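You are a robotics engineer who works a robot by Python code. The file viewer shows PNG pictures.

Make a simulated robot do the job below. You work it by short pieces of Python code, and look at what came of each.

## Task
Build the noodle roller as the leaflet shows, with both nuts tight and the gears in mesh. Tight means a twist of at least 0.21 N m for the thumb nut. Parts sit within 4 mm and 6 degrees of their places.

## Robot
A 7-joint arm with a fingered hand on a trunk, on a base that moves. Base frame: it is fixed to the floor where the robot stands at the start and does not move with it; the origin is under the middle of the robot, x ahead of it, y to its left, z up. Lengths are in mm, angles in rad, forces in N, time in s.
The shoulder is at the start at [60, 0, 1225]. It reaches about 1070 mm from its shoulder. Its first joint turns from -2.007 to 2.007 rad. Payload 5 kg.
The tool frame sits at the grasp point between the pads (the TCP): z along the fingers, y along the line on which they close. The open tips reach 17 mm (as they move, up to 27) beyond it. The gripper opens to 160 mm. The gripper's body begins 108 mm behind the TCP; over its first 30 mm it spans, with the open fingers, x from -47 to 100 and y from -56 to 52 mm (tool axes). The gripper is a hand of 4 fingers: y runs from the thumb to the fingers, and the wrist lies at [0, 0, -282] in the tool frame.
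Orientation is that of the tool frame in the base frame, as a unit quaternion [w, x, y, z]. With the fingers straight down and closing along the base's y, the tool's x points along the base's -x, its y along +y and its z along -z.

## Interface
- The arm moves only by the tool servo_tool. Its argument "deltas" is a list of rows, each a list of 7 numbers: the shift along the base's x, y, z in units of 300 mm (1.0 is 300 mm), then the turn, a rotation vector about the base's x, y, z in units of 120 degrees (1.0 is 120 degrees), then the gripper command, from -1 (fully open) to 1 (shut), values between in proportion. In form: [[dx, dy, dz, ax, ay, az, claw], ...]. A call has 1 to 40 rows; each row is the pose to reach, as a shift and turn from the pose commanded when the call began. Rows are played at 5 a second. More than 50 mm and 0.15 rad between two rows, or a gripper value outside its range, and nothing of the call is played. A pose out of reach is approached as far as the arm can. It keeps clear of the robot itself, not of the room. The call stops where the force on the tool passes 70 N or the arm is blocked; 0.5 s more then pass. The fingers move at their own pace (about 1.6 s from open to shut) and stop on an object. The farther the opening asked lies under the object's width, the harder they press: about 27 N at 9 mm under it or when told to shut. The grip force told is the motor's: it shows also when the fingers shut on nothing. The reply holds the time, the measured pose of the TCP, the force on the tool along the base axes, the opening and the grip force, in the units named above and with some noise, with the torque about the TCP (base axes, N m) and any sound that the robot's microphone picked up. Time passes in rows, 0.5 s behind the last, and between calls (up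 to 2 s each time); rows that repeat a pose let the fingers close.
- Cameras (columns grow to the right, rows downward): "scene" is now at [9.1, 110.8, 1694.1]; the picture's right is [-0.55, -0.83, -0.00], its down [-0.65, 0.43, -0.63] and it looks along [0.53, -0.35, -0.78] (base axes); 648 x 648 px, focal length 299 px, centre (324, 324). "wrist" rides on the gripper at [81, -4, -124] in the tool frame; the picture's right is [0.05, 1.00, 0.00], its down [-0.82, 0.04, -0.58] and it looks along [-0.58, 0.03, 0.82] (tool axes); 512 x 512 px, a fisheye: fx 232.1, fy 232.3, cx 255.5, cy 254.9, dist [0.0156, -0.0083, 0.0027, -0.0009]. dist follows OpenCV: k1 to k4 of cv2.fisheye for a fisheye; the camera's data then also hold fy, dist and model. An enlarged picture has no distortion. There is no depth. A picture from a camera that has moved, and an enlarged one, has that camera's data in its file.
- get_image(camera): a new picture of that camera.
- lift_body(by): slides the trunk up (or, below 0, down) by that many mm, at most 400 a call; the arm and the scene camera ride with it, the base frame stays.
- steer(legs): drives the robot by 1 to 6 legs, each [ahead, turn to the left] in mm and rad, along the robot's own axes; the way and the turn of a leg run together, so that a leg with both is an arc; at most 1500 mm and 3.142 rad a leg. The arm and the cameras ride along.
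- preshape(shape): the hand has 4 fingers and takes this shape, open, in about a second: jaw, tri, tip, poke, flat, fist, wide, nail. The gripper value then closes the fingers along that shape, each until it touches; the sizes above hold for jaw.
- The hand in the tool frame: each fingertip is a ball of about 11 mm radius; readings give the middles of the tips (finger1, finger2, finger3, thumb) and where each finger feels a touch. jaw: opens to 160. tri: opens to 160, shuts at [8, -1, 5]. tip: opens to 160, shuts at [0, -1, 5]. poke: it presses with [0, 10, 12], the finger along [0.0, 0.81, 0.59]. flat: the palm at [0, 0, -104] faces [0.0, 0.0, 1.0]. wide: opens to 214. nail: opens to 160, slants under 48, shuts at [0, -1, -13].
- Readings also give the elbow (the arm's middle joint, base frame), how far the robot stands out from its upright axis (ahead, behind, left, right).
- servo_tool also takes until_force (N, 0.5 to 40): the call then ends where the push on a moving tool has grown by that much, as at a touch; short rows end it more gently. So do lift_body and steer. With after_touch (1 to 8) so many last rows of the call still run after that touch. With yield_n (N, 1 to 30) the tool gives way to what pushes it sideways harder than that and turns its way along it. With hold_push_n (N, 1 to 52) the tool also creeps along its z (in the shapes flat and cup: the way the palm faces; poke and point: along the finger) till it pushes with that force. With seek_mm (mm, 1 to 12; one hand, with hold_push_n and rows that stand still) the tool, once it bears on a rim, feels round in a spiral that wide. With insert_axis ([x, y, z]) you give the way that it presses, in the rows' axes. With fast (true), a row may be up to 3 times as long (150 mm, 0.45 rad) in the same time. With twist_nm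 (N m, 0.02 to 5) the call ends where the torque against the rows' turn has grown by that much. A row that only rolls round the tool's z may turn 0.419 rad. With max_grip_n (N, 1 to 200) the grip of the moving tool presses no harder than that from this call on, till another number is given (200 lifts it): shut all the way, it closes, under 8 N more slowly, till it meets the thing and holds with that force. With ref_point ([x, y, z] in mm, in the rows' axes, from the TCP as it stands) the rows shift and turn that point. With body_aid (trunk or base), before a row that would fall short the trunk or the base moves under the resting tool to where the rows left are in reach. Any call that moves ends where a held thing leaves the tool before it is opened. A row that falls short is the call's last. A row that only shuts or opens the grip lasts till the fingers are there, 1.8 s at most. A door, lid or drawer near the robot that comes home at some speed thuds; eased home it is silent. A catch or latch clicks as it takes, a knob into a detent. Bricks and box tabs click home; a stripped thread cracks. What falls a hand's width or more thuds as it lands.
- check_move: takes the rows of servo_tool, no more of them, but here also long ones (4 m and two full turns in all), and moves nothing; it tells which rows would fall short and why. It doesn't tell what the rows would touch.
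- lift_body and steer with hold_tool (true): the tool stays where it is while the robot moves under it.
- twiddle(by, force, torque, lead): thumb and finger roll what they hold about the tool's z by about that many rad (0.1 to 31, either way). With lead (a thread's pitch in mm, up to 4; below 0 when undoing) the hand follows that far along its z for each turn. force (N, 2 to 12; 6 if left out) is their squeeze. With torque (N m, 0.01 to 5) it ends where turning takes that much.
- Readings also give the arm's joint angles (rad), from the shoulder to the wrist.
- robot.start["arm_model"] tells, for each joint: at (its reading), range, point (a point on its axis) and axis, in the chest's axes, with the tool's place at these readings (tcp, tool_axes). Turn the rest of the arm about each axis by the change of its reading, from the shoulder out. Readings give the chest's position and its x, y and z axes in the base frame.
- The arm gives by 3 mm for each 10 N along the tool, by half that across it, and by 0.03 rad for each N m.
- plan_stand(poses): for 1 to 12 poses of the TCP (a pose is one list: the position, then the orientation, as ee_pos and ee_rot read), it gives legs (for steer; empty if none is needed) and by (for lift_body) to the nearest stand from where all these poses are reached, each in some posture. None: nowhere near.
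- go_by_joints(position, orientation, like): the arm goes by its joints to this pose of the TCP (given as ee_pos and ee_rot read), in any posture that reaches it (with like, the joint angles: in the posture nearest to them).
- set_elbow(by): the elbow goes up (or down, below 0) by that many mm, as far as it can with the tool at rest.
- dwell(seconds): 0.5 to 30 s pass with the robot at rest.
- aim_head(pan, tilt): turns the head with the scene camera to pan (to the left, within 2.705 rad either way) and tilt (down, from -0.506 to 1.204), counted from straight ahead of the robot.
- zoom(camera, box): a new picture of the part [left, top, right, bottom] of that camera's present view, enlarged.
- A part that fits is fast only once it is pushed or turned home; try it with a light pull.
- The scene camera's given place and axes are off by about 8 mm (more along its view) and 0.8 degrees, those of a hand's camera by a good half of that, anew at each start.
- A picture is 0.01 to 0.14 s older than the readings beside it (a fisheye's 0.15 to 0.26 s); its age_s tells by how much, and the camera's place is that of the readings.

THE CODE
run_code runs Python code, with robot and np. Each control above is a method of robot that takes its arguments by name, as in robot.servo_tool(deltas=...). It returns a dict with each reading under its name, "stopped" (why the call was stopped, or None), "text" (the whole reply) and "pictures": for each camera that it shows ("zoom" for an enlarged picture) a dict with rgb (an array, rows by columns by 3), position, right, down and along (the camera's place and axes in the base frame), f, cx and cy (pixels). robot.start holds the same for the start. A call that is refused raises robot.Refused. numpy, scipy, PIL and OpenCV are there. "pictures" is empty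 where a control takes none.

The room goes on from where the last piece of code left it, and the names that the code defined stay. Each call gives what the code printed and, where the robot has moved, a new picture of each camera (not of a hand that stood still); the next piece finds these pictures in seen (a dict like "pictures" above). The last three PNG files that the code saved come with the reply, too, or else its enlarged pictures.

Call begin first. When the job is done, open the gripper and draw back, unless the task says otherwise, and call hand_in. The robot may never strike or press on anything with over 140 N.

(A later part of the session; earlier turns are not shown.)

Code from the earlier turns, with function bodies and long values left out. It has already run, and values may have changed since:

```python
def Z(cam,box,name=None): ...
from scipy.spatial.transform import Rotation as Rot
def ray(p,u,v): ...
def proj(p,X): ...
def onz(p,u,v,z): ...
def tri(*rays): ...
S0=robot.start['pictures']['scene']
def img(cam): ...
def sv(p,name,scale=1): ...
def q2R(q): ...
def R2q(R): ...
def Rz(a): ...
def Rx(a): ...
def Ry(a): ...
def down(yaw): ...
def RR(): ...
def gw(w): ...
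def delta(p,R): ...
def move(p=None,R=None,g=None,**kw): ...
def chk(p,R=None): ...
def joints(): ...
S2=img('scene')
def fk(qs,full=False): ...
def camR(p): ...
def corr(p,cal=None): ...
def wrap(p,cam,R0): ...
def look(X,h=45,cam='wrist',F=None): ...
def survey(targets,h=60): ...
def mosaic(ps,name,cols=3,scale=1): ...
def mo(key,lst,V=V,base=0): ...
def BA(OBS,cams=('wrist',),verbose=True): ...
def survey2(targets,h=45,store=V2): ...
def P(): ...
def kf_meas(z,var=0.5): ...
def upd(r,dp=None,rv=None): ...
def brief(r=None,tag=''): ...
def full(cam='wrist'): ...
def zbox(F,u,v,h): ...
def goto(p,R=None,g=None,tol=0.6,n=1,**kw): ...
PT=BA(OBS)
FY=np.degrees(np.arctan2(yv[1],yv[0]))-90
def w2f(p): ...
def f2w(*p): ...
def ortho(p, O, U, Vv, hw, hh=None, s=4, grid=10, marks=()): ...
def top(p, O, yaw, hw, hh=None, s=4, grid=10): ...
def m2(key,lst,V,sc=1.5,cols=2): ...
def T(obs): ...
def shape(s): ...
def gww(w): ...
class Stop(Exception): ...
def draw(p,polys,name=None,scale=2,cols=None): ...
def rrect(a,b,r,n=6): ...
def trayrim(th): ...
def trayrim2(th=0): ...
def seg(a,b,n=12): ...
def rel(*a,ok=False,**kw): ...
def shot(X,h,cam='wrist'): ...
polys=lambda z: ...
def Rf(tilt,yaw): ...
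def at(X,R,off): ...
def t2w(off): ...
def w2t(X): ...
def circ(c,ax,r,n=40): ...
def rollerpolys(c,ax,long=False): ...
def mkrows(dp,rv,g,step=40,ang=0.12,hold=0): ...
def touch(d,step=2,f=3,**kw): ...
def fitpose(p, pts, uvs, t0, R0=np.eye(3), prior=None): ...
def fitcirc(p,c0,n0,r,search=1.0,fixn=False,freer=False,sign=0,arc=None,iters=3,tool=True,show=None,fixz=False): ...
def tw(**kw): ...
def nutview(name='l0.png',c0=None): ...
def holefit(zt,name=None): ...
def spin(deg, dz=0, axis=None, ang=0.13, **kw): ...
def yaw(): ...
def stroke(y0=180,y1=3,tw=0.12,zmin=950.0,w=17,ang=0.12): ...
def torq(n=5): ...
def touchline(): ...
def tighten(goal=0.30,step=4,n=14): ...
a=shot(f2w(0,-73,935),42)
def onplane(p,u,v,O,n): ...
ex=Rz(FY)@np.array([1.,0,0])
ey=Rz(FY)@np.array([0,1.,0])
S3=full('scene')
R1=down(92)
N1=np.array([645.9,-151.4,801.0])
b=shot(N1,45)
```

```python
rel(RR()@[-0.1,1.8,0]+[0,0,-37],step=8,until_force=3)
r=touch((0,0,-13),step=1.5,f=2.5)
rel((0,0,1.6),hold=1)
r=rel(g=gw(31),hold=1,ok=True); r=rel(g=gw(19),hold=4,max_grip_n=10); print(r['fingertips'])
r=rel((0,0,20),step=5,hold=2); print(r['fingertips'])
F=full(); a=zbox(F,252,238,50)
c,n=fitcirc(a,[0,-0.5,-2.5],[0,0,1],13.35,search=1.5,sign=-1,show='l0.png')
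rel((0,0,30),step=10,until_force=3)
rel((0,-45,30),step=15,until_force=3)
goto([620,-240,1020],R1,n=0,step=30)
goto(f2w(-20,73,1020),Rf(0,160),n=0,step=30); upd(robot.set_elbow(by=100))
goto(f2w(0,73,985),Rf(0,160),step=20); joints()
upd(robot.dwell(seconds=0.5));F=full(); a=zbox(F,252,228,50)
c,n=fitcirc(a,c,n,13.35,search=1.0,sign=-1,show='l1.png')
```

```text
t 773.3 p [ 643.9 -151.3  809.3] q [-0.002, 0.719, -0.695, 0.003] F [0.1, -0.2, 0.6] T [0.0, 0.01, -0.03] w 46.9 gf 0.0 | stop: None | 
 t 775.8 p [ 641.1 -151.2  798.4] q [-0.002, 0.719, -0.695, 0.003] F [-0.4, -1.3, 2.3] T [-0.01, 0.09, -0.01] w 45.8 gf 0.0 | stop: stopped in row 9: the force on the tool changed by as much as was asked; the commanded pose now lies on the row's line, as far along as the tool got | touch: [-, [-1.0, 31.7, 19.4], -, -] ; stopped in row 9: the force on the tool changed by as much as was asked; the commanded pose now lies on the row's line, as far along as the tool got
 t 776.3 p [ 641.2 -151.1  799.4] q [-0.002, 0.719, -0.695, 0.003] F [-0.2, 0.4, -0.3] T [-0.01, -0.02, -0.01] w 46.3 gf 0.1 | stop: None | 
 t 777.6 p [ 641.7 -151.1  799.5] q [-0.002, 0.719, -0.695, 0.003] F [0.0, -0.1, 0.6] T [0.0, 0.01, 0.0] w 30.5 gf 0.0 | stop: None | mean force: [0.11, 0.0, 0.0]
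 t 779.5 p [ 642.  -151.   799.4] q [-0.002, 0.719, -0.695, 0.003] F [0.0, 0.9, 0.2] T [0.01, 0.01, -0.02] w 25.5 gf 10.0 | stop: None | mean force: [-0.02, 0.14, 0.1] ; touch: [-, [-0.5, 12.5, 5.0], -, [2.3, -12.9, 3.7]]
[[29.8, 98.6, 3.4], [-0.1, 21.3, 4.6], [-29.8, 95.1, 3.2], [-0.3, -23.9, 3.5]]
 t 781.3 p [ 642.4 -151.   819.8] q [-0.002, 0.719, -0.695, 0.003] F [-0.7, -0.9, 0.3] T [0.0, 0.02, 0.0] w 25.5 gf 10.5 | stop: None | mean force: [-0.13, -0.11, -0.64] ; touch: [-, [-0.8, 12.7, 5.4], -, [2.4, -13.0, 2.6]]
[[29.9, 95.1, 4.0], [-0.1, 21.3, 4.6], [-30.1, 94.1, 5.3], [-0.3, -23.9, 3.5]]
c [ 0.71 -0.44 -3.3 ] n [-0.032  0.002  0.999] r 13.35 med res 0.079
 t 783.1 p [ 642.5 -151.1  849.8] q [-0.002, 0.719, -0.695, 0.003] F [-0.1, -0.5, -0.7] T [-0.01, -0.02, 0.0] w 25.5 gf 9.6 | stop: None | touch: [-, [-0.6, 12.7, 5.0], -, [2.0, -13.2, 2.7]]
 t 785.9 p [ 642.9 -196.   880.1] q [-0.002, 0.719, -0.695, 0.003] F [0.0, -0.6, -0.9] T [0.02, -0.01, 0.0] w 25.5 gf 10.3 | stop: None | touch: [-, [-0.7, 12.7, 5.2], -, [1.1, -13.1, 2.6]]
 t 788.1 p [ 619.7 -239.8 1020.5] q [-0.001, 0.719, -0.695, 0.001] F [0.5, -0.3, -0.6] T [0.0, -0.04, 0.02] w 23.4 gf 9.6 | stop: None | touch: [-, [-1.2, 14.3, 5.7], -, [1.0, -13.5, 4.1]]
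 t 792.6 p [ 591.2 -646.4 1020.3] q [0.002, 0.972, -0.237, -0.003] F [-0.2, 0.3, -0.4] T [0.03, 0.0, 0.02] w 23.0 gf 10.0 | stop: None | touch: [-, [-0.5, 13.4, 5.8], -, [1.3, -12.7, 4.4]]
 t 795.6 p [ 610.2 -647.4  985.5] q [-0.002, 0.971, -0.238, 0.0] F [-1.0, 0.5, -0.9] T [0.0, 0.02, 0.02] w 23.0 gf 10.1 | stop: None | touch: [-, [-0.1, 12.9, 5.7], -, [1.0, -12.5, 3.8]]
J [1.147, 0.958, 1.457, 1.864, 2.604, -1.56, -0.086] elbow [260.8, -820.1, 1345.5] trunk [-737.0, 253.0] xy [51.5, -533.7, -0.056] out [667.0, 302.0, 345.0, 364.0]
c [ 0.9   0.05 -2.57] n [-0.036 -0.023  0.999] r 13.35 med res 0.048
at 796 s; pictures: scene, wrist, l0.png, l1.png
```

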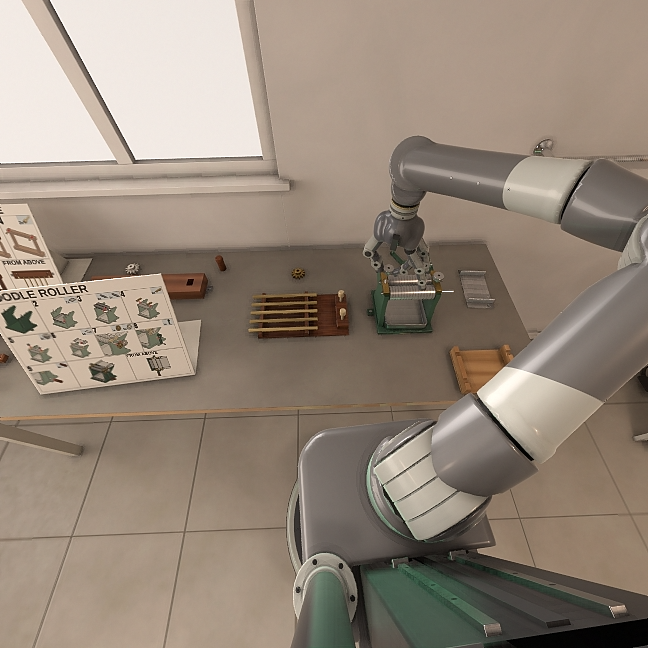

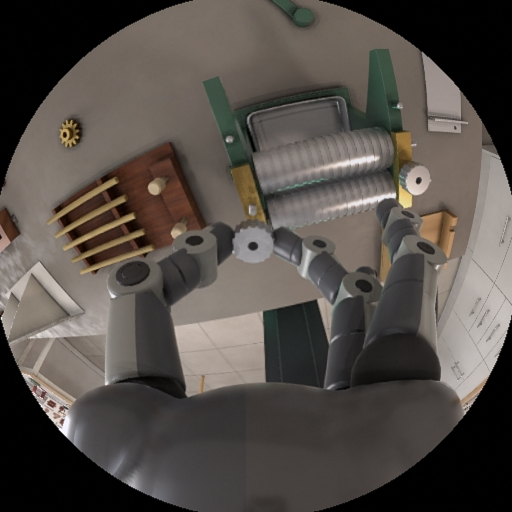

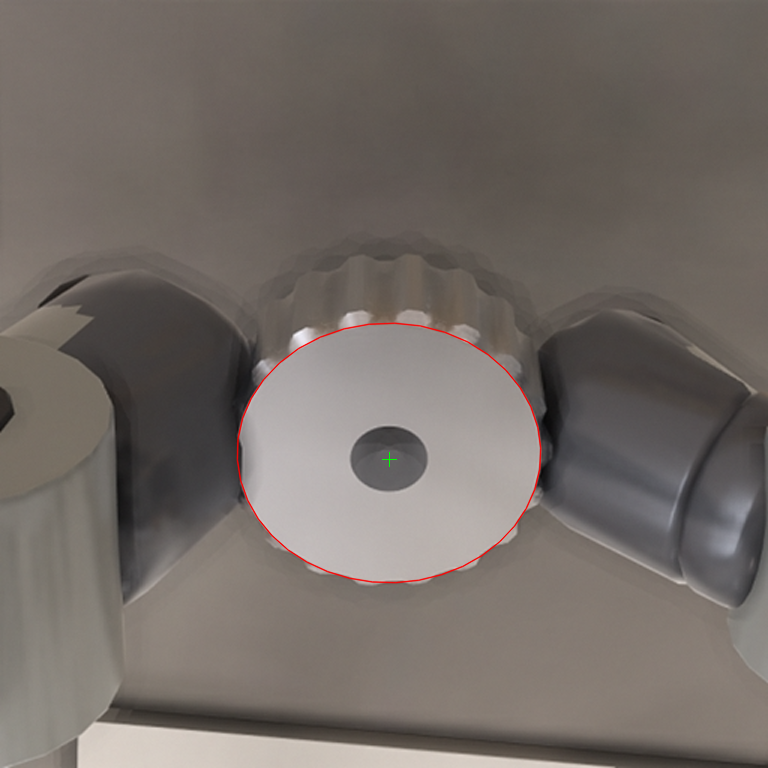

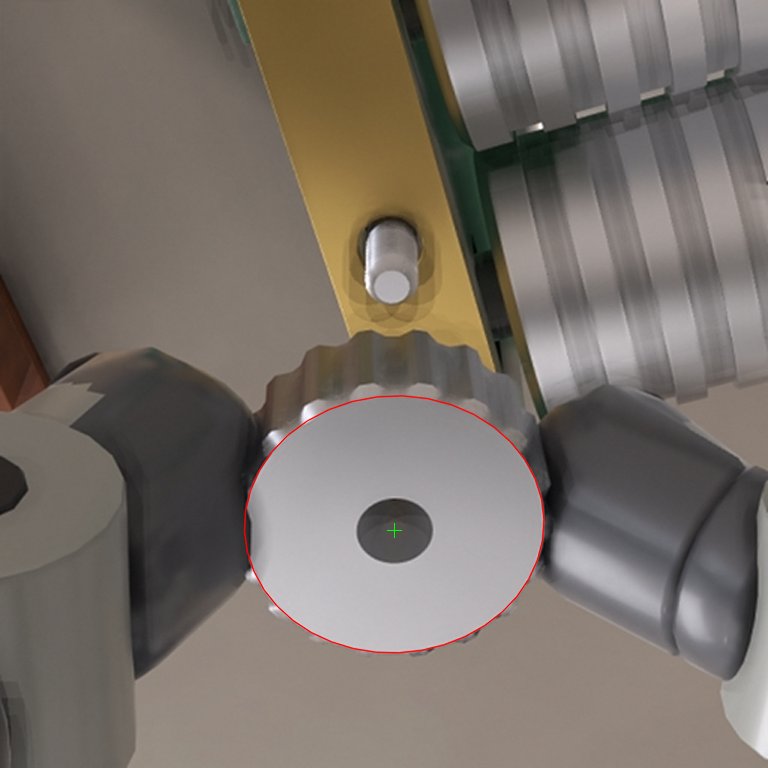

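```python
X=onz(corr(a),392/1.5,287/1.5,940); print(w2f(X),w2t(X))
SL=X.copy()
nw=RR()@n; rv=np.cross(nw,[0,0,-1.]); Rp=Rot.from_rotvec(rv*0.85).as_matrix()@RR()
off=c+21*n
goto(at(SL+[0,0,6],Rp,off),Rp,step=10,until_force=3)
r=touch((0,0,-15),step=1.0,f=2.5); print(w2f(t2w(off)))
upd(robot.dwell(seconds=1)); brief()
F=full(); a=zbox(F,252,235,50)
c,n=fitcirc(a,c,n,13.35,search=1.0,sign=-1,show='l0.png'); print(RR()@n)
sv(look(f2w(0,73,940),24,'scene'),'l1.png')
```

```text
[  1.109  72.934 940.   ] [ 2.137 -0.077 45.231]
 t 798.5 p [ 610.8 -647.8  965. ] q [0.012, 0.972, -0.236, 0.011] F [-0.5, 0.0, -0.4] T [-0.07, 0.02, 0.01] w 23.0 gf 9.8 | stop: None | touch: [-, [-1.0, 12.3, 6.3], -, [1.0, -12.2, 4.4]]
 t 800.9 p [ 610.6 -648.5  958. ] q [0.012, 0.971, -0.237, 0.012] F [1.2, 0.3, 0.9] T [0.01, 0.0, 0.02] w 23.2 gf 10.0 | stop: stopped in row 9: the force on the tool changed by as much as was asked; the commanded pose now lies on the row's line, as far along as the tool got | touch: [-, [-0.6, 12.4, 5.7], -, [0.8, -13.5, 3.8]] ; stopped in row 9: the force on the tool changed by as much as was asked; the commanded pose now lies on the row's line, as far along as the tool got
[  0.799  72.099 939.594]
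 t 801.9 p [ 610.6 -648.5  958. ] q [0.012, 0.971, -0.237, 0.012] F [-0.4, 0.3, 0.5] T [-0.01, 0.0, -0.02] w 23.2 gf 9.7 | stop: None | mean force: [-0.06, -0.24, 0.38] ; touch: [-, [-1.0, 13.6, 5.4], -, [0.9, -12.9, 4.2]]
c [ 0.97  0.14 -2.92] n [-0.042 -0.021  0.999] r 13.35 med res 0.037
[-0.01   0.009 -1.   ]
at 802 s; pictures: scene, wrist, l0.png, l1.png
```

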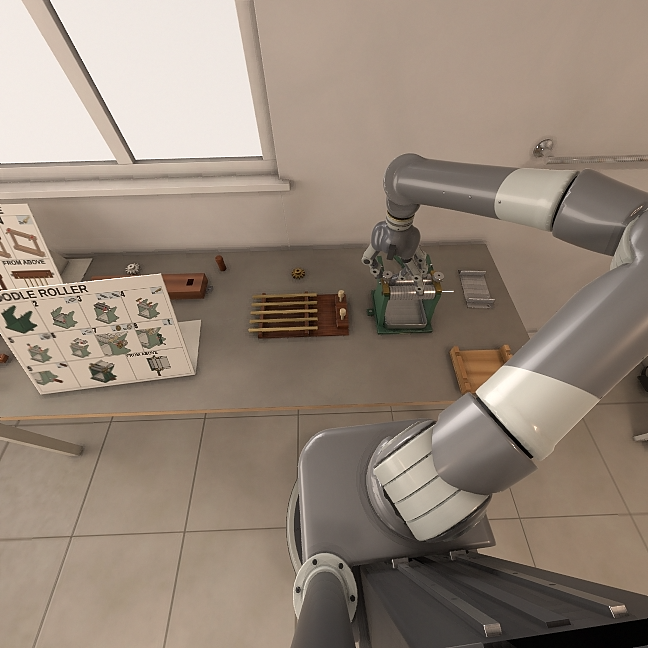

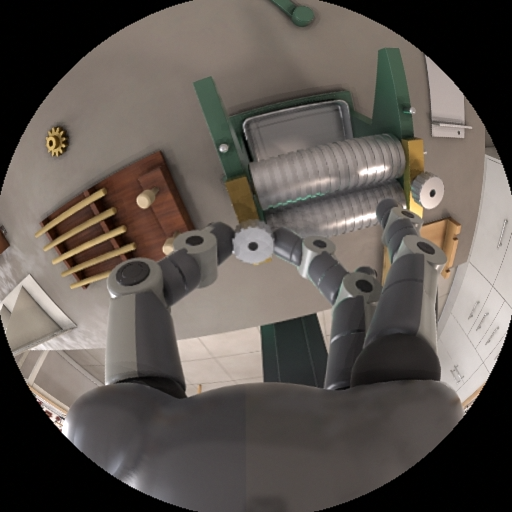

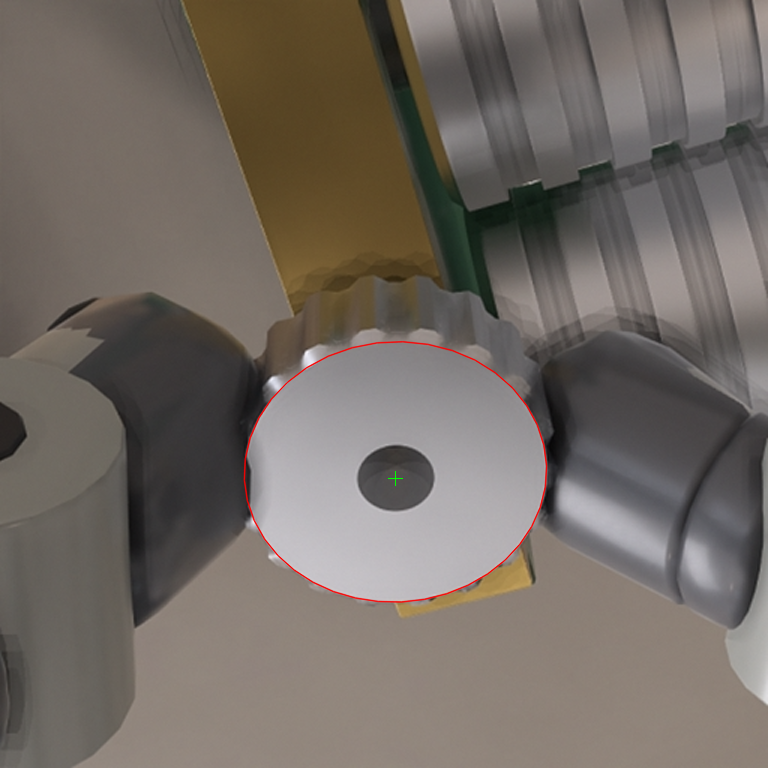

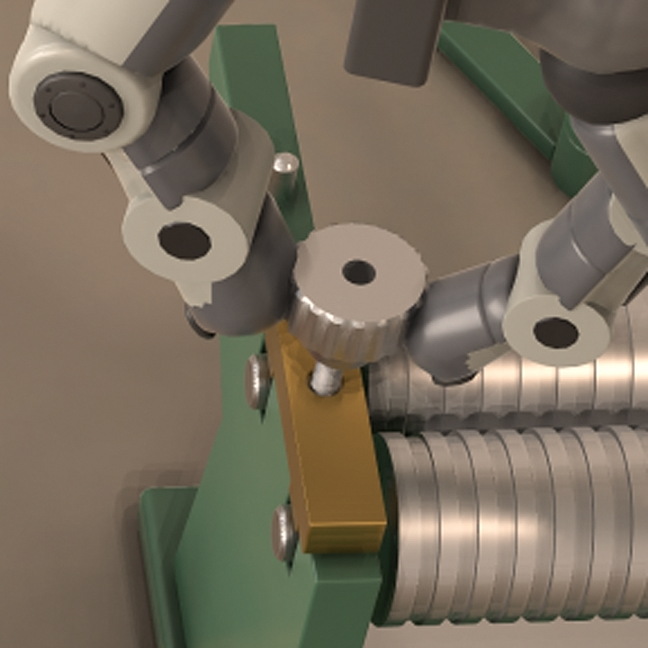

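```python
rel((0,0,2),hold=1,q=True)
rel(Rz(FY)@[-0.3,1.2,0],hold=1,q=True); print(w2f(t2w(off)))
r=touch((0,0,-9),step=0.8,f=2.5); print(w2f(t2w(off)))
upd(robot.dwell(seconds=1)); brief()
sv(look(f2w(0,73,940),24,'scene'),'l1.png')
```

```text
[  0.426  73.279 941.534]
 t 806.4 p [ 609.8 -646.8  951.5] q [0.012, 0.971, -0.237, 0.012] F [0.2, -0.4, 0.8] T [0.02, 0.02, -0.03] w 23.2 gf 9.7 | stop: stopped in row 12: the force on the tool changed by as much as was asked; the commanded pose now lies on the row's line, as far along as the tool got | touch: [-, [-0.8, 13.0, 6.6], -, [1.7, -13.8, 4.8]] ; stopped in row 12: the force on the tool changed by as much as was asked; the commanded pose now lies on the row's line, as far along as the tool got
[ -0.217  73.68  933.094]
 t 807.4 p [ 609.8 -646.8  951.5] q [0.012, 0.971, -0.237, 0.012] F [0.3, -0.2, 1.2] T [0.0, 0.01, 0.03] w 23.2 gf 10.6 | stop: None | mean force: [0.52, -0.08, 0.99] ; touch: [-, [-0.6, 13.2, 5.7], -, [1.0, -13.2, 3.9]]
at 807 s; pictures: scene, wrist, l1.png
```

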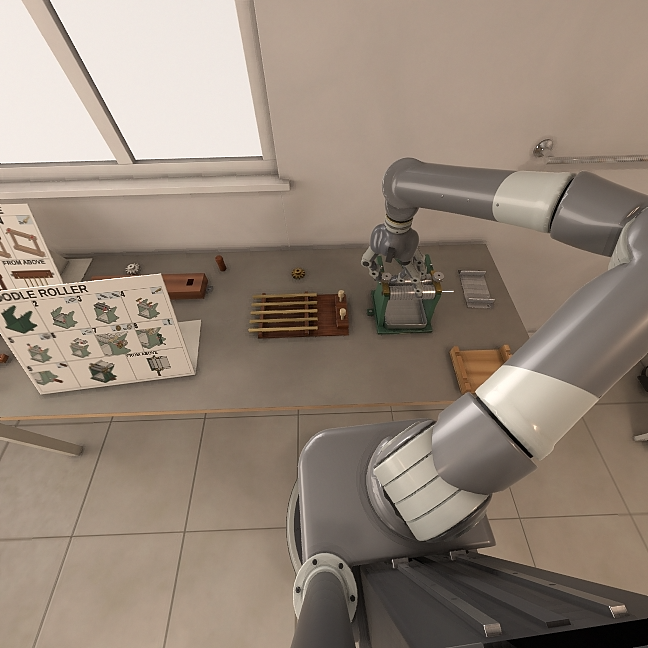

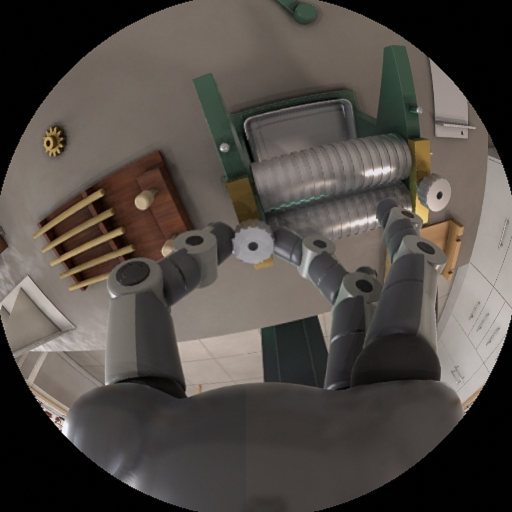

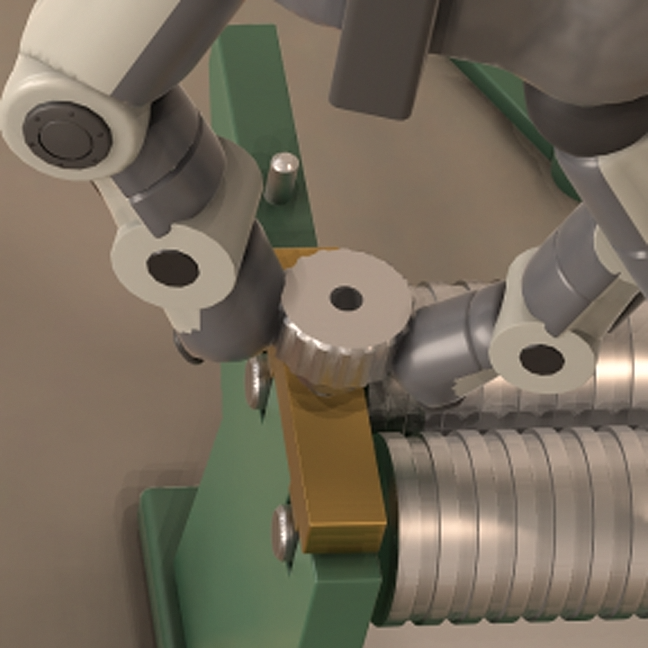

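```python
rel((0,0,-0.4),hold=1,max_grip_n=200,g=gw(19))
AX=t2w(c+8*n)
r=spin(-155,dz=-0.7,axis=AX,twist_nm=0.12,ang=0.1); brief(r); joints()
rel(g=gw(38),hold=2)
goto([AX[0],AX[1],952.3],Rf(0,yaw()))
h0=holefit(953.5); print(w2t(onz(h0[0],h0[1],h0[2],953.5)))
r=spin(160-yaw()); joints()
h1=holefit(953.5,'l0.png'); print(w2t(onz(h1[0],h1[1],h1[2],953.5)))
X,e=T([h0,h1]); print(w2f(X),e,w2t(X), w2f(P()))
```

```text
t 808.2 p [ 609.8 -646.8  951.1] q [0.012, 0.971, -0.236, 0.012] F [-0.3, 0.4, -0.2] T [0.03, 0.02, -0.01] w 22.8 gf 12.2 | stop: None | touch: [-, [-1.1, 12.6, 5.5], -, [1.4, -12.6, 4.1]]
 t 814.0 p [ 611.8 -647.3  950.9] q [-0.015, 0.021, 1.0, 0.008] F [1.2, -1.5, 2.3] T [-0.01, -0.06, 0.03] w 23.8 gf 12.7 | stop: None | touch: [-, [-0.8, 12.7, 6.3], -, [0.4, -13.6, 4.4]]
J [1.005, 0.757, 1.131, 1.85, 2.74, -1.283, 2.34] elbow [279.3, -760.4, 1396.4] trunk [-737.0, 253.0] xy [51.5, -533.7, -0.056] out [642.0, 302.0, 345.0, 345.0]
 t 816.5 p [ 611.8 -647.3  950.9] q [-0.015, 0.02, 1.0, 0.008] F [0.2, -0.2, -0.1] T [-0.01, 0.0, 0.02] w 39.0 gf 0.0 | stop: None | mean force: [0.24, -0.07, 0.18]
 t 817.5 p [ 610.2 -647.4  952.5] q [0.001, 0.019, 1.0, -0.003] F [0.1, 0.7, 0.2] T [-0.04, 0.02, -0.02] w 39.1 gf 0.1 | stop: None | 
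[-1.357 -0.848 -1.454]
J [1.141, 1.337, 1.658, 1.88, 2.45, -1.922, 0.227] elbow [283.3, -873.1, 1220.7] trunk [-737.0, 253.0] xy [51.5, -533.7, -0.056] out [669.0, 302.0, 345.0, 407.0]
[ 0.054 -0.919 -1.321]
[  0.58   72.881 954.284] [0.8, 0.8] [ 0.847 -0.186 -2.116] [ -0.29   73.019 952.174]
at 823 s; pictures: scene, wrist, l0.png
```

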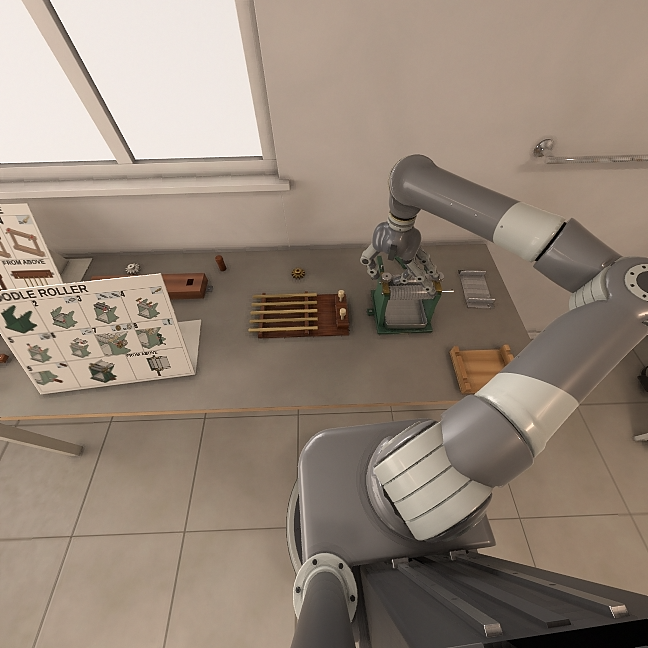

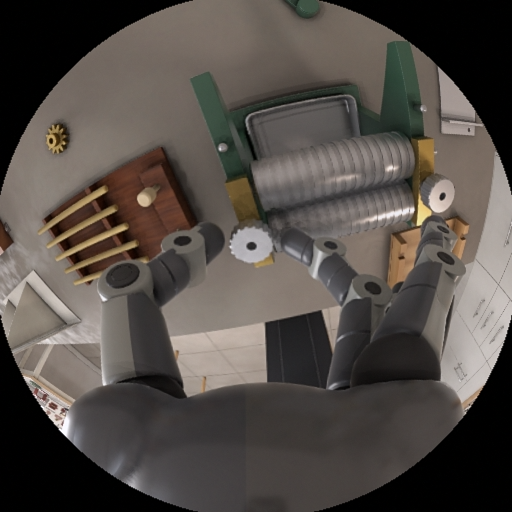

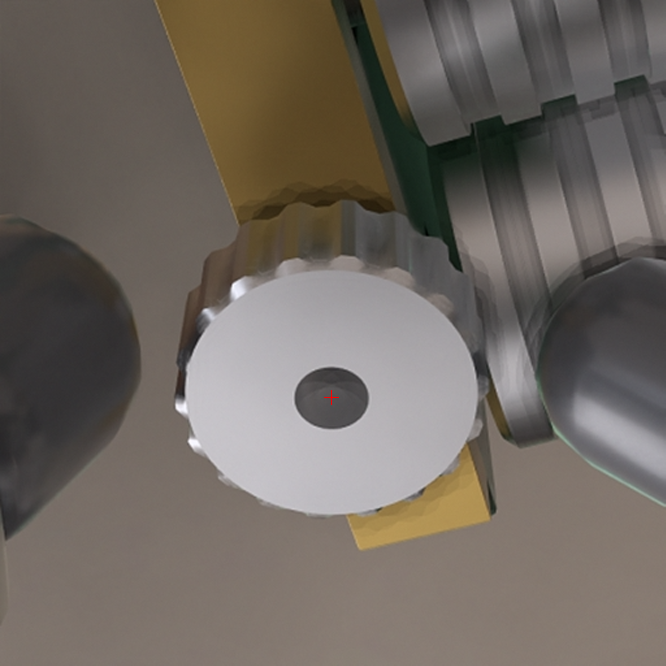

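```python
rel(Rz(FY)@[0.7,0,0],hold=1,q=True)
for i in range(12):
    r=stroke(y0=158,y1=0,zmin=949.8,w=15)
    if r['stopped']: break
brief(); print(torq())
sv(look(f2w(0,73,940),24,'scene'),'l1.png')
```

```text
stroke: F0 [-0.6, 1.6, -0.6] gf 27.2 w 25.5 -> yaw 0 z 951.5 F [0.0, 2.9, -0.2] T [0.12, 0.0, 0.01] elb 1408.8 None
stroke: F0 [-0.6, -1.0, -0.4] gf 26.0 w 23.3 -> yaw 0 z 950.8 F [1.6, -1.1, 1.0] T [0.02, -0.03, 0.03] elb 1411.0 None
stroke: F0 [-1.9, -1.7, -0.1] gf 26.8 w 25.4 -> yaw 0 z 950.3 F [-3.2, 0.1, -0.2] T [0.05, 0.0, 0.01] elb 1407.1 None
stroke: F0 [-0.2, 0.2, 0.4] gf 11.7 w 23.8 -> yaw 0 z 949.4 F [-3.5, -0.2, 0.7] T [0.03, 0.0, 0.08] elb 1405.5 None
stroke: F0 [-1.1, -0.7, 0.6] gf 11.1 w 23.3 -> yaw 0 z 948.8 F [-0.6, -0.3, 0.6] T [0.03, 0.0, 0.02] elb 1408.1 None
stroke: F0 [-0.9, -2.3, -0.1] gf 11.8 w 23.9 -> yaw 0 z 949.7 F [-1.5, 1.5, 0.3] T [0.03, -0.01, 0.04] elb 1406.7 None
stroke: F0 [-0.2, 0.0, -0.3] gf 12.2 w 26.4 -> yaw 0 z 949.5 F [-0.9, 1.1, 0.9] T [0.0, 0.0, 0.05] elb 1406.7 None
stroke: F0 [-0.1, -0.7, 0.4] gf 12.4 w 25.9 -> yaw 0 z 947.9 F [-1.0, 1.9, 0.1] T [0.05, 0.01, 0.02] elb 1408.2 None
stroke: F0 [-0.4, 1.5, -0.5] gf 26.7 w 25.6 -> yaw 60 z 948.9 F [-1.3, 0.3, -0.5] T [0.06, 0.05, 0.02] elb 1349.8 stopped in row 15: the torque grew by the amount asked; the commanded pose is now the measured one
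 t 938.9 p [ 609.5 -647.5  948.9] q [0.0, -0.443, 0.897, 0.001] F [-1.3, 0.3, -0.5] T [0.06, 0.05, 0.02] w 24.2 gf 26.6 | stop: stopped in row 15: the torque grew by the amount asked; the commanded pose is now the measured one | touch: [-, [-0.2, 12.9, 5.3], -, [-0.2, -12.4, 2.8]] ; stopped in row 15: the torque grew by the amount asked; the commanded pose is now the measured one
(array([0.044, 0.032, 0.022]), array([-0.96,  0.38,  0.  ]))
at 941 s; pictures: scene, wrist, l1.png
```

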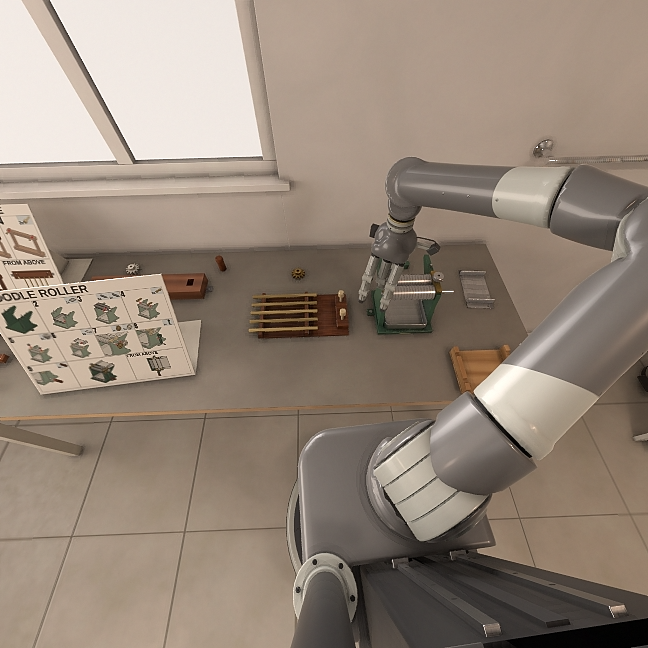

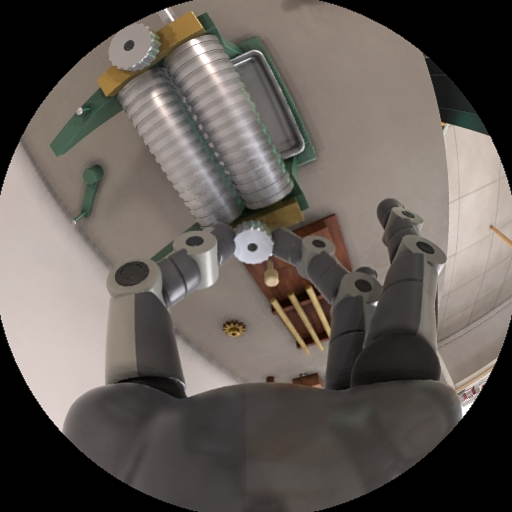

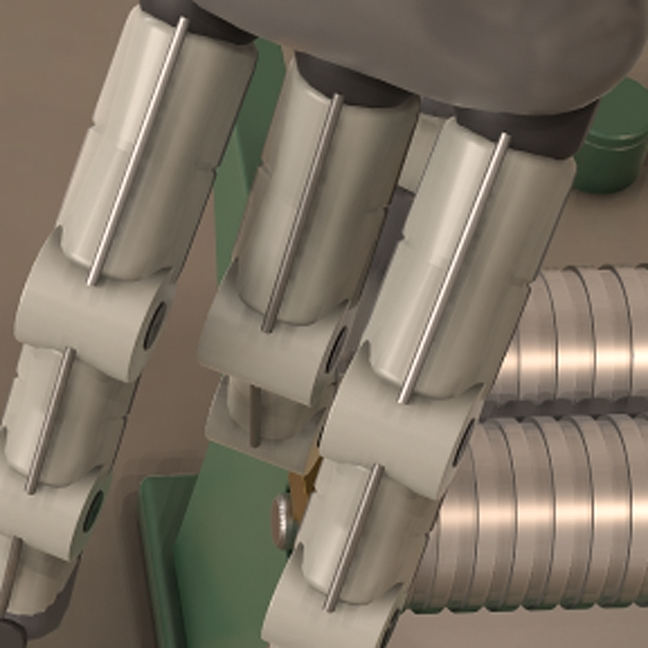

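```python
ok=tighten(0.29,step=4,n=15); print(ok)
```

```text
56.4 T [0.036 0.05  0.166] F [-0.5  0.6  0. ] gf 26.9 None ['touch: [-, [-0.7, 13.2, 5.0], -, [0.2, -13.4, 2.6]]'] []
52.4 T [-0.012  0.034  0.158] F [-0.9 -2.4  0. ] gf 27.0 None ['touch: [-, [0.6, 13.2, 5.3], -, [0.5, -13.4, 3.0]]'] []
48.5 T [-0.008  0.028  0.146] F [-0.6  0.1  2.3] gf 27.3 None ['touch: [-, [0.1, 13.3, 5.2], -, [-0.3, -12.8, 2.6]]'] []
44.6 T [0.01  0.018 0.204] F [0.3 1.2 3. ] gf 26.9 None ['touch: [-, [0.5, 13.4, 4.9], -, [-0.4, -12.8, 3.1]]'] []
40.6 T [-0.002  0.036  0.208] F [-2.7 -0.4  3.1] gf 27.6 None ['touch: [-, [0.3, 12.8, 5.2], -, [0.1, -12.4, 2.8]]'] []
36.5 T [0.036 0.024 0.242] F [-0.1 -0.1  2.9] gf 27.2 None ['touch: [-, [-0.2, 12.4, 4.8], -, [-0.4, -13.1, 3.8]]'] []
32.8 T [0.016 0.024 0.238] F [ 0.4  2.9 -0.2] gf 26.8 None ['touch: [-, [0.8, 13.0, 4.7], -, [-0.2, -13.0, 3.3]]'] []
28.9 T [-0.01   0.012  0.254] F [-0.3 -0.1  0.7] gf 27.0 None ['touch: [-, [-0.1, 13.0, 5.4], -, [0.8, -13.5, 3.2]]'] []
24.6 T [0.018 0.026 0.244] F [-0.2  3.2  0.2] gf 27.3 None ['touch: [-, [0.3, 12.9, 5.1], -, [1.2, -13.1, 3.4]]'] []
20.8 T [0.004 0.032 0.268] F [0.5 2.1 0.1] gf 27.1 None ['touch: [-, [-1.6, 12.7, 5.3], -, [1.2, -13.1, 3.4]]'] []
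16.9 T [0.02  0.014 0.296] F [-0.4 -0.2  0.2] gf 27.3 None ['touch: [-, [-1.4, 13.4, 5.1], -, [0.8, -14.0, 2.5]]'] []
True
at 983 s; pictures: scene, wrist
```

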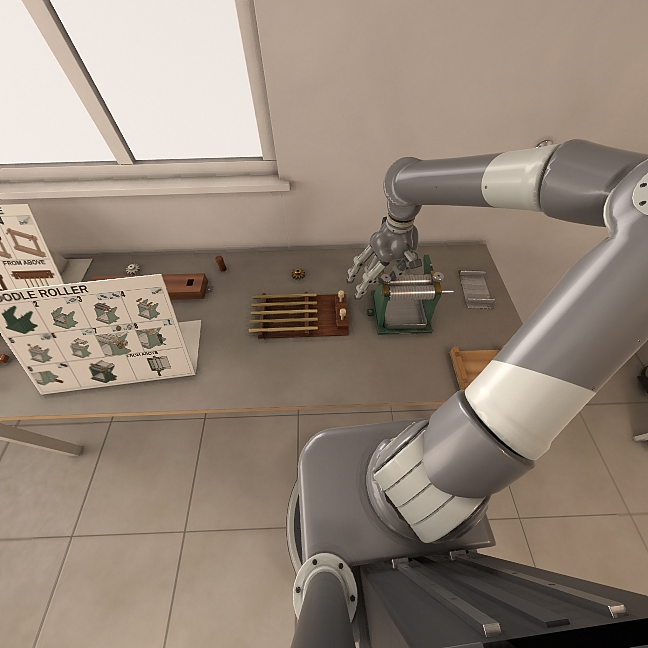

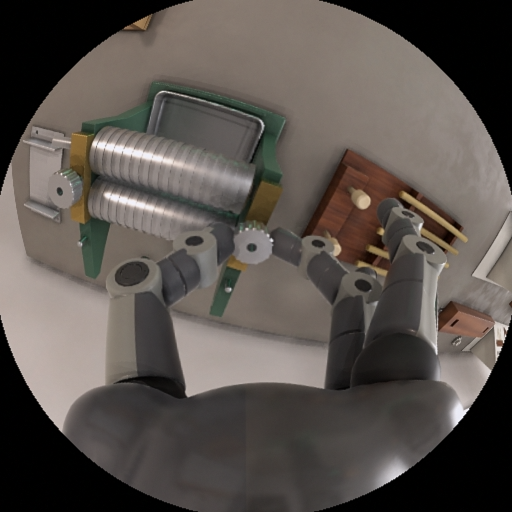

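```python
rel(g=gw(40),hold=3); print(torq(4))
rel((0,0,60),step=12,until_force=4)
goto(f2w(30,60,1030),Rf(0,90),n=0); shape('jaw'); upd(robot.set_elbow(by=100))
V8=[]
for p,R in [(f2w(80,40,1010),Rf(0,90)),(f2w(80,-120,1010),Rf(0,90)),(f2w(60,0,1020),Rf(0,180))]:
    goto(p,R); upd(robot.dwell(seconds=0.5)); F=full()
    V8.append({'R':look(f2w(75,-73,925),62,F=F),'L':look(f2w(75,73,925),62,F=F)})
mosaic([v['R'] for v in V8]+[v['L'] for v in V8],'l0.png'); joints()
```

```text
t 985.3 p [ 610.4 -647.5  947.6] q [-0.001, -0.078, 0.997, 0.0] F [-0.7, 0.6, 0.2] T [-0.04, -0.01, -0.01] w 38.9 gf 0.1 | stop: None | mean force: [-0.33, 0.08, 0.28]
(array([-0.005, -0.017, -0.007]), array([ 0.275, -0.05 ,  0.15 ]))
 t 990.4 p [ 610.8 -647.8 1008.1] q [-0.001, -0.078, 0.997, -0.001] F [0.1, -0.7, 0.6] T [-0.03, 0.0, 0.0] w 38.9 gf 0.1 | stop: None | 
 t 994.2 p [ 638.5 -663.9 1030.1] q [0.004, -0.656, 0.755, 0.001] F [-0.2, -0.4, 0.5] T [0.04, -0.02, -0.05] w 38.9 gf 0.1 | stop: None | 
 t 998.0 p [ 685.9 -691.4 1009.3] q [-0.002, -0.66, 0.751, -0.001] F [1.1, 0.4, -0.5] T [0.0, 0.02, 0.02] w 159.6 gf 0.0 | stop: None | 
 t 1000.7 p [ 665.2 -849.3 1010.3] q [0.001, -0.661, 0.75, -0.003] F [1.0, 0.3, -0.6] T [0.04, 0.0, 0.02] w 159.6 gf 0.1 | stop: None | 
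 t 1006.1 p [ 661.3 -728.  1019.6] q [-0.001, 0.998, -0.065, -0.004] F [0.1, 0.0, 0.3] T [0.0, 0.02, -0.01] w 159.6 gf 0.1 | stop: None | 
J [1.108, 1.19, 1.604, 1.56, 2.601, -1.969, -0.386] elbow [286.9, -850.6, 1272.7] trunk [-738.0, 252.0] xy [51.5, -533.7, -0.056] out [729.0, 302.0, 345.0, 387.0]
at 1007 s; pictures: scene, wrist, l0.png
```

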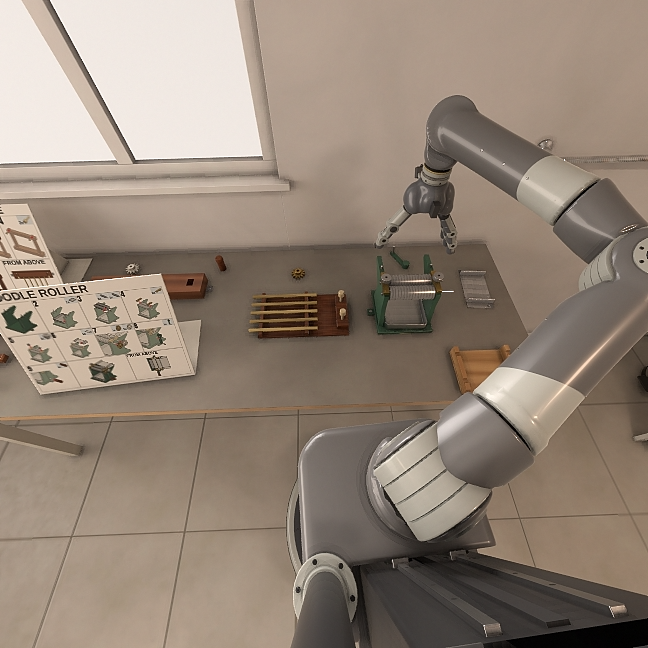

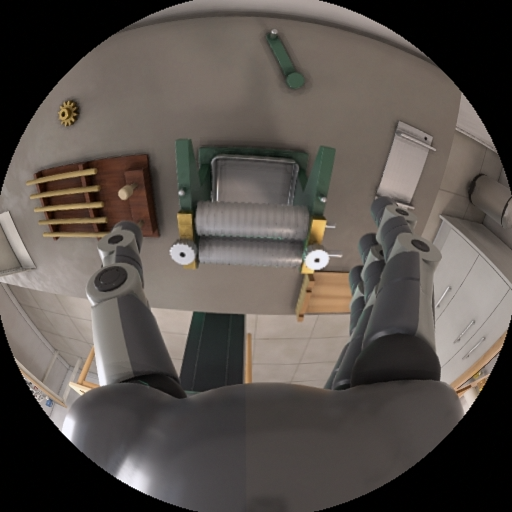

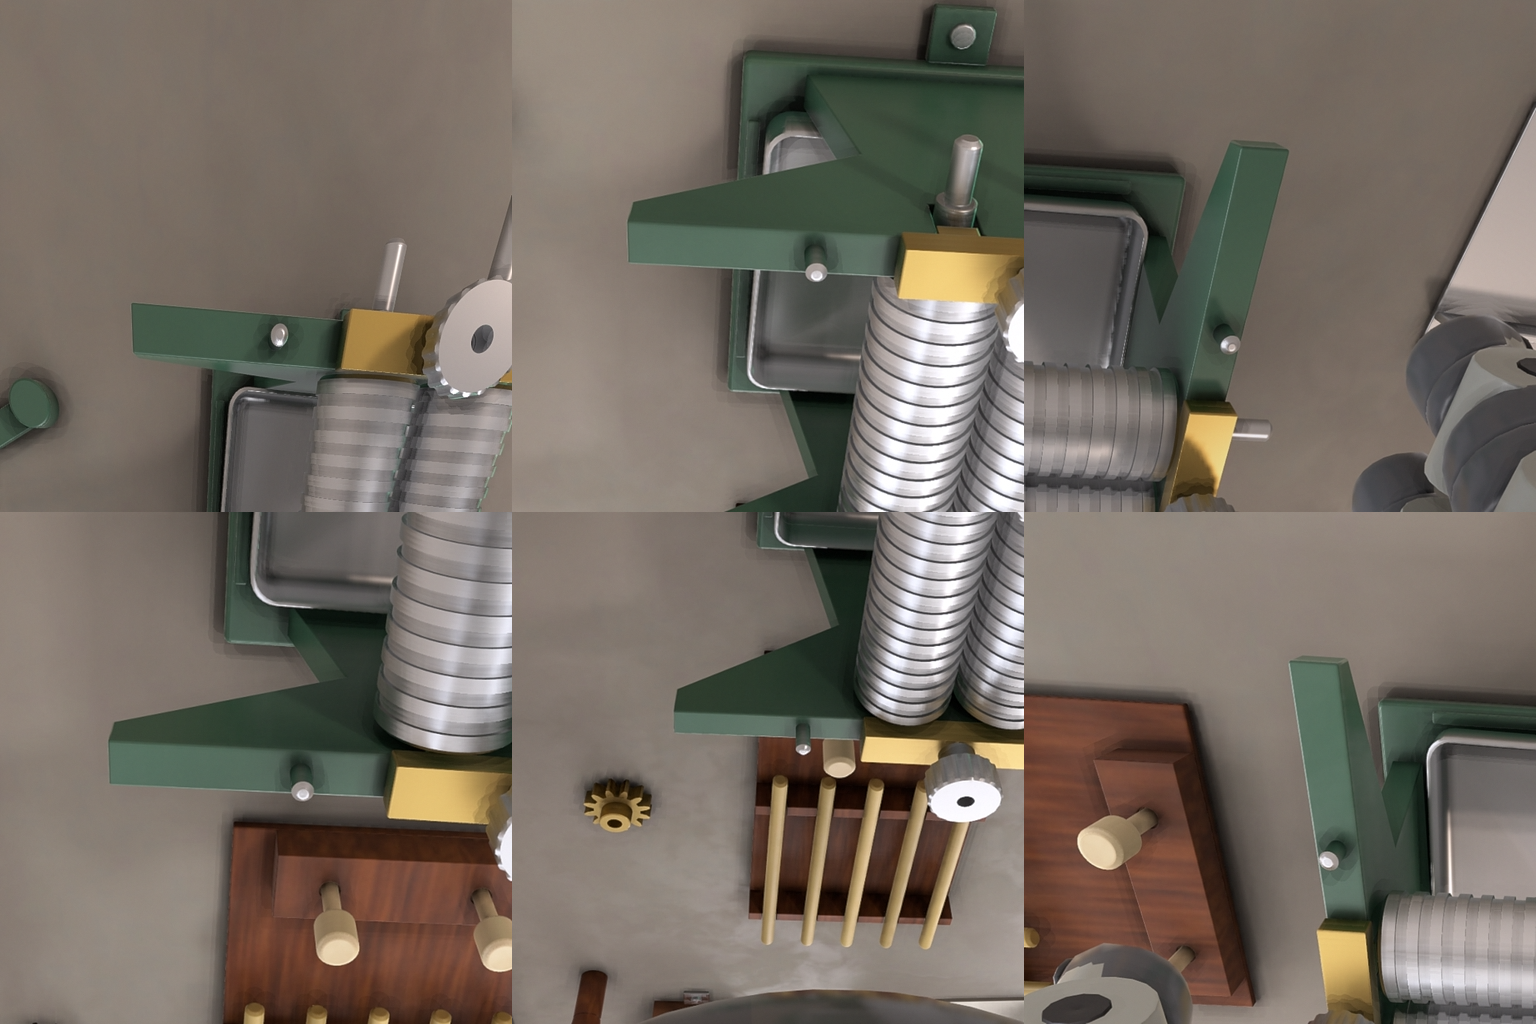

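```python
def ob(key,i,u,v): return (V8[i][key],u%512,v%512)
for n,l in {'R end outer':[('R',0,132,304),('R',1,628,224),('R',2,1288,150)],'R end inner':[('R',0,133,352),('R',1,630,263),('R',2,1240,148)],
 'pinR':[('R',0,279,335),('R',1,816,272),('R',2,1231,345)],'pinL':[('L',0,303,792),('L',1,803,748),('L',2,1328,860)],
 'L end outer':[('L',0,109,783),('L',1,674,733),('L',2,1290,662)],'L end inner':[('L',0,109,742),('L',1,675,711),('L',2,1338,662)],
 'shaftS tip':[('R',0,397,243),('R',1,969,141),('R',2,1271,431)]}.items():
    X,e=T([ob(*x) for x in l]); print(n,w2f(X).round(1),e)
print('left nut top',w2f(onplane(V8[1]['L'],965-512,801-512,f2w(0,73,0),ey)))
CH=(PT['cA']+PT['cB']+PT['cC']+PT['cD'])/4; print(CH)
V9=[]
upd(robot.set_elbow(by=100))
for p,R in [([600,-930,1000],down(170)),([590,-985,930],down(170)),([640,-940,930],down(110))]:
    goto(p,R); V9.append(shot([CH[0],CH[1],790],95)); joints()
mosaic(V9,'l0.png')
```

```text
R end outer [114.9 -79.5 918.9] [0.3, 0.4, 0.0]
R end inner [114.9 -66.4 918.3] [0.8, 0.5, 0.4]
pinR [ 62.3 -73.4 929.4] [0.4, 0.2, 0.4]
pinL [ 62.   74.1 928.1] [0.4, 0.3, 0.3]
L end outer [115.1  79.6 918.7] [0.6, 0.3, 0.4]
L end inner [115.1  67.  917.5] [0.6, 0.6, 0.5]
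shaftS tip [  21.2 -104.   906. ] [0.5, 0.2, 0.4]
left nut top [  0.286  73.    950.269]
[  647.561 -1000.523   785.077]
 t 1011.0 p [ 600.2 -929.4  999.6] q [0.001, 0.996, -0.087, 0.001] F [0.3, 0.8, 0.3] T [-0.01, -0.01, 0.02] w 159.6 gf 0.1 | stop: None | 
J [1.307, 0.984, 1.234, 1.412, 2.71, -1.655, -1.016] elbow [213.8, -850.0, 1333.3] trunk [-738.0, 252.0] xy [51.5, -533.7, -0.056] out [678.0, 302.0, 345.0, 471.0]
 t 1013.2 p [ 590.  -984.6  929.9] q [0.004, 0.996, -0.086, 0.0] F [0.2, 0.3, -0.3] T [-0.01, 0.03, 0.0] w 159.6 gf 0.0 | stop: None | 
J [1.314, 1.121, 1.183, 1.342, 2.578, -1.595, -1.11] elbow [218.5, -876.6, 1280.6] trunk [-738.0, 252.0] xy [51.5, -533.7, -0.056] out [672.0, 302.0, 345.0, 527.0]
 t 1017.3 p [ 639.8 -940.1  930.2] q [0.002, 0.82, -0.572, 0.001] F [0.3, -0.2, 0.0] T [-0.02, 0.04, 0.02] w 159.6 gf 0.0 | stop: None | 
J [1.152, 1.059, 1.051, 1.293, 2.676, -1.527, -0.059] elbow [267.3, -848.0, 1300.3] trunk [-738.0, 252.0] xy [51.5, -533.7, -0.056] out [716.0, 302.0, 345.0, 472.0]
at 1018 s; pictures: scene, wrist, l0.png
```

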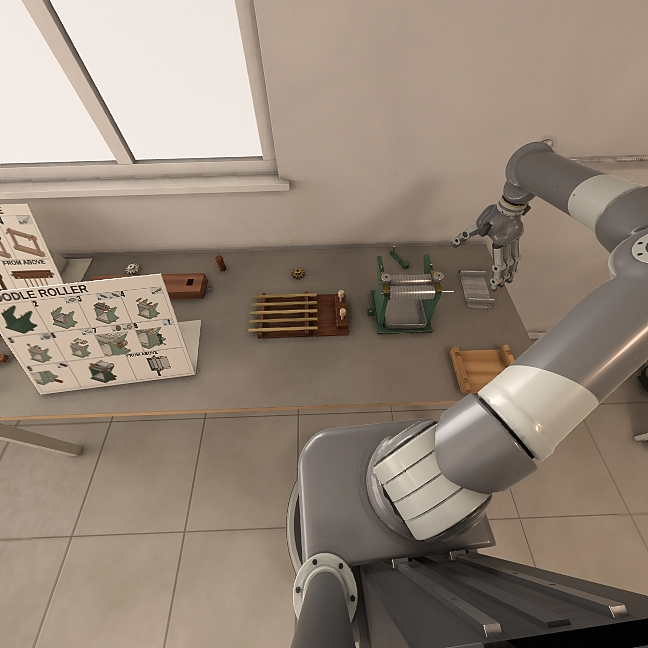

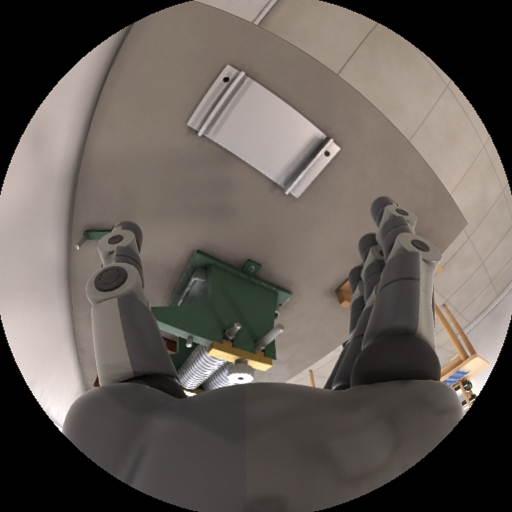

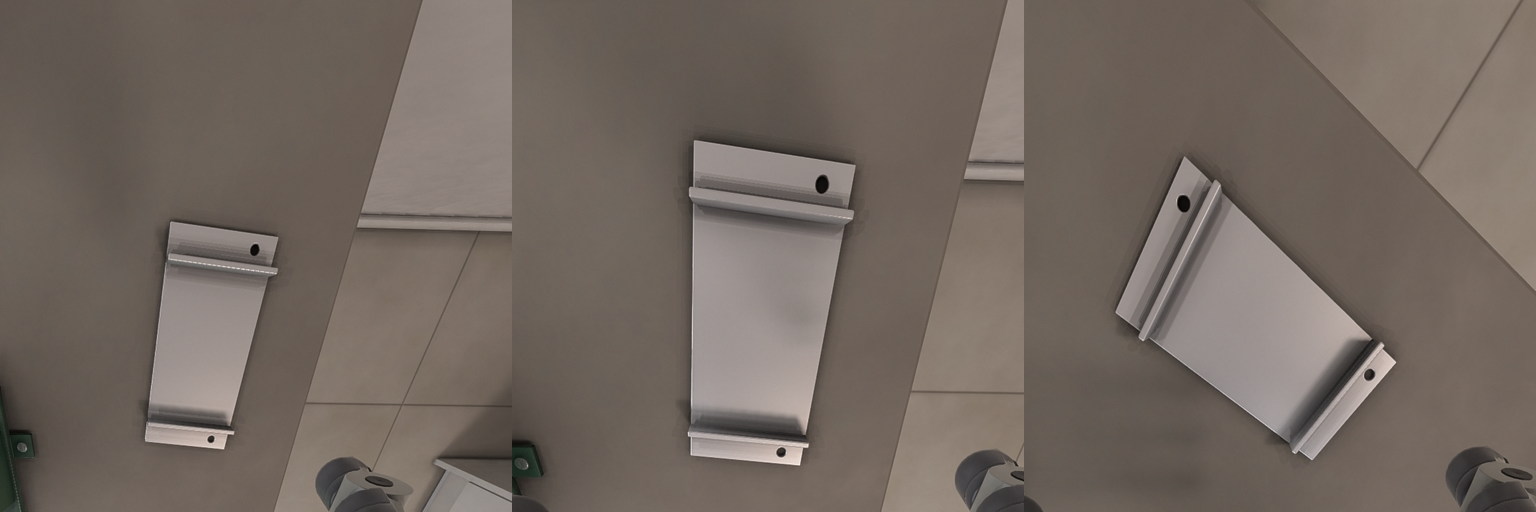

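```python
def t3(l): return T([(V9[int(u//512)],u%512,v) for u,v in l])
for n,l in {'A':[(145,441),(691,455),(1311,460)],'B':[(224,448),(800,465),(1396,362)],'C':[(171,222),(694,140),(1116,313)],'D':[(278,237),(856,166),(1185,157)],'h1':[(210.5,439),(781,452),(1369.5,374.5)],'h2':[(255,249.5),(822,184),(1183.5,203.5)],'r1a':[(146,425),(688,433),(1294,451)],'r1b':[(234,433),(809,445),(1381,344)],'r2a':[(168,257),(689,193),(1142,339)],'r2b':[(277,271),(853,216),(1218,183)]}.items():
    X,e=t3(l); PT['ch'+n]=X; print(n,X.round(1),e)
d=PT['chC']+PT['chD']-PT['chA']-PT['chB']; CA=np.degrees(np.arctan2(d[1],d[0])); CH=(PT['chA']+PT['chB']+PT['chC']+PT['chD'])/4; print(CA,CH)
for n in ['A','B','C','D','h1','h2','r1a','r1b','r2a','r2b']: print(n,(Rz(-CA)@(PT['ch'+n]-CH)).round(1))
sv(top(V9[2],CH,CA+90,90,55,s=7),'l0.png')
```

```text
A [ 578.9 -942.   785.1] [0.3, 0.5, 0.6]
B [  560.6 -1023.4   783.6] [0.5, 0.6, 0.4]
C [ 737.1 -976.9  785.3] [0.2, 0.5, 0.3]
D [  719.9 -1058.8   781.6] [0.1, 0.2, 0.2]
h1 [  570.8 -1009.9   779.4] [0.2, 0.6, 0.4]
h2 [  714.6 -1041.    784.1] [0.2, 0.5, 0.4]
r1a [ 596.1 -944.4  790.1] [0.6, 0.6, 0.4]
r1b [  581.6 -1027.8   801.6] [0.6, 0.1, 0.7]
r2a [ 716.2 -972.   800.2] [0.2, 0.7, 0.5]
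r2b [  698.6 -1053.6   801.4] [0.1, 0.4, 0.3]
-12.495679854367037 [  649.15  -1000.278   783.909]
A [-81.2  41.7   1.2]
B [-81.4 -41.7  -0.3]
C [80.8 41.8  1.4]
D [ 81.8 -41.8  -2.3]
h1 [-74.5 -26.3  -4.5]
h2 [ 72.7 -25.6   0.2]
r1a [-63.9  43.1   6.2]
r1b [-60.  -41.5  17.7]
r2a [59.4 42.1 16.3]
r2b [ 59.8 -41.4  17.5]
at 1018 s; pictures: l0.png
```

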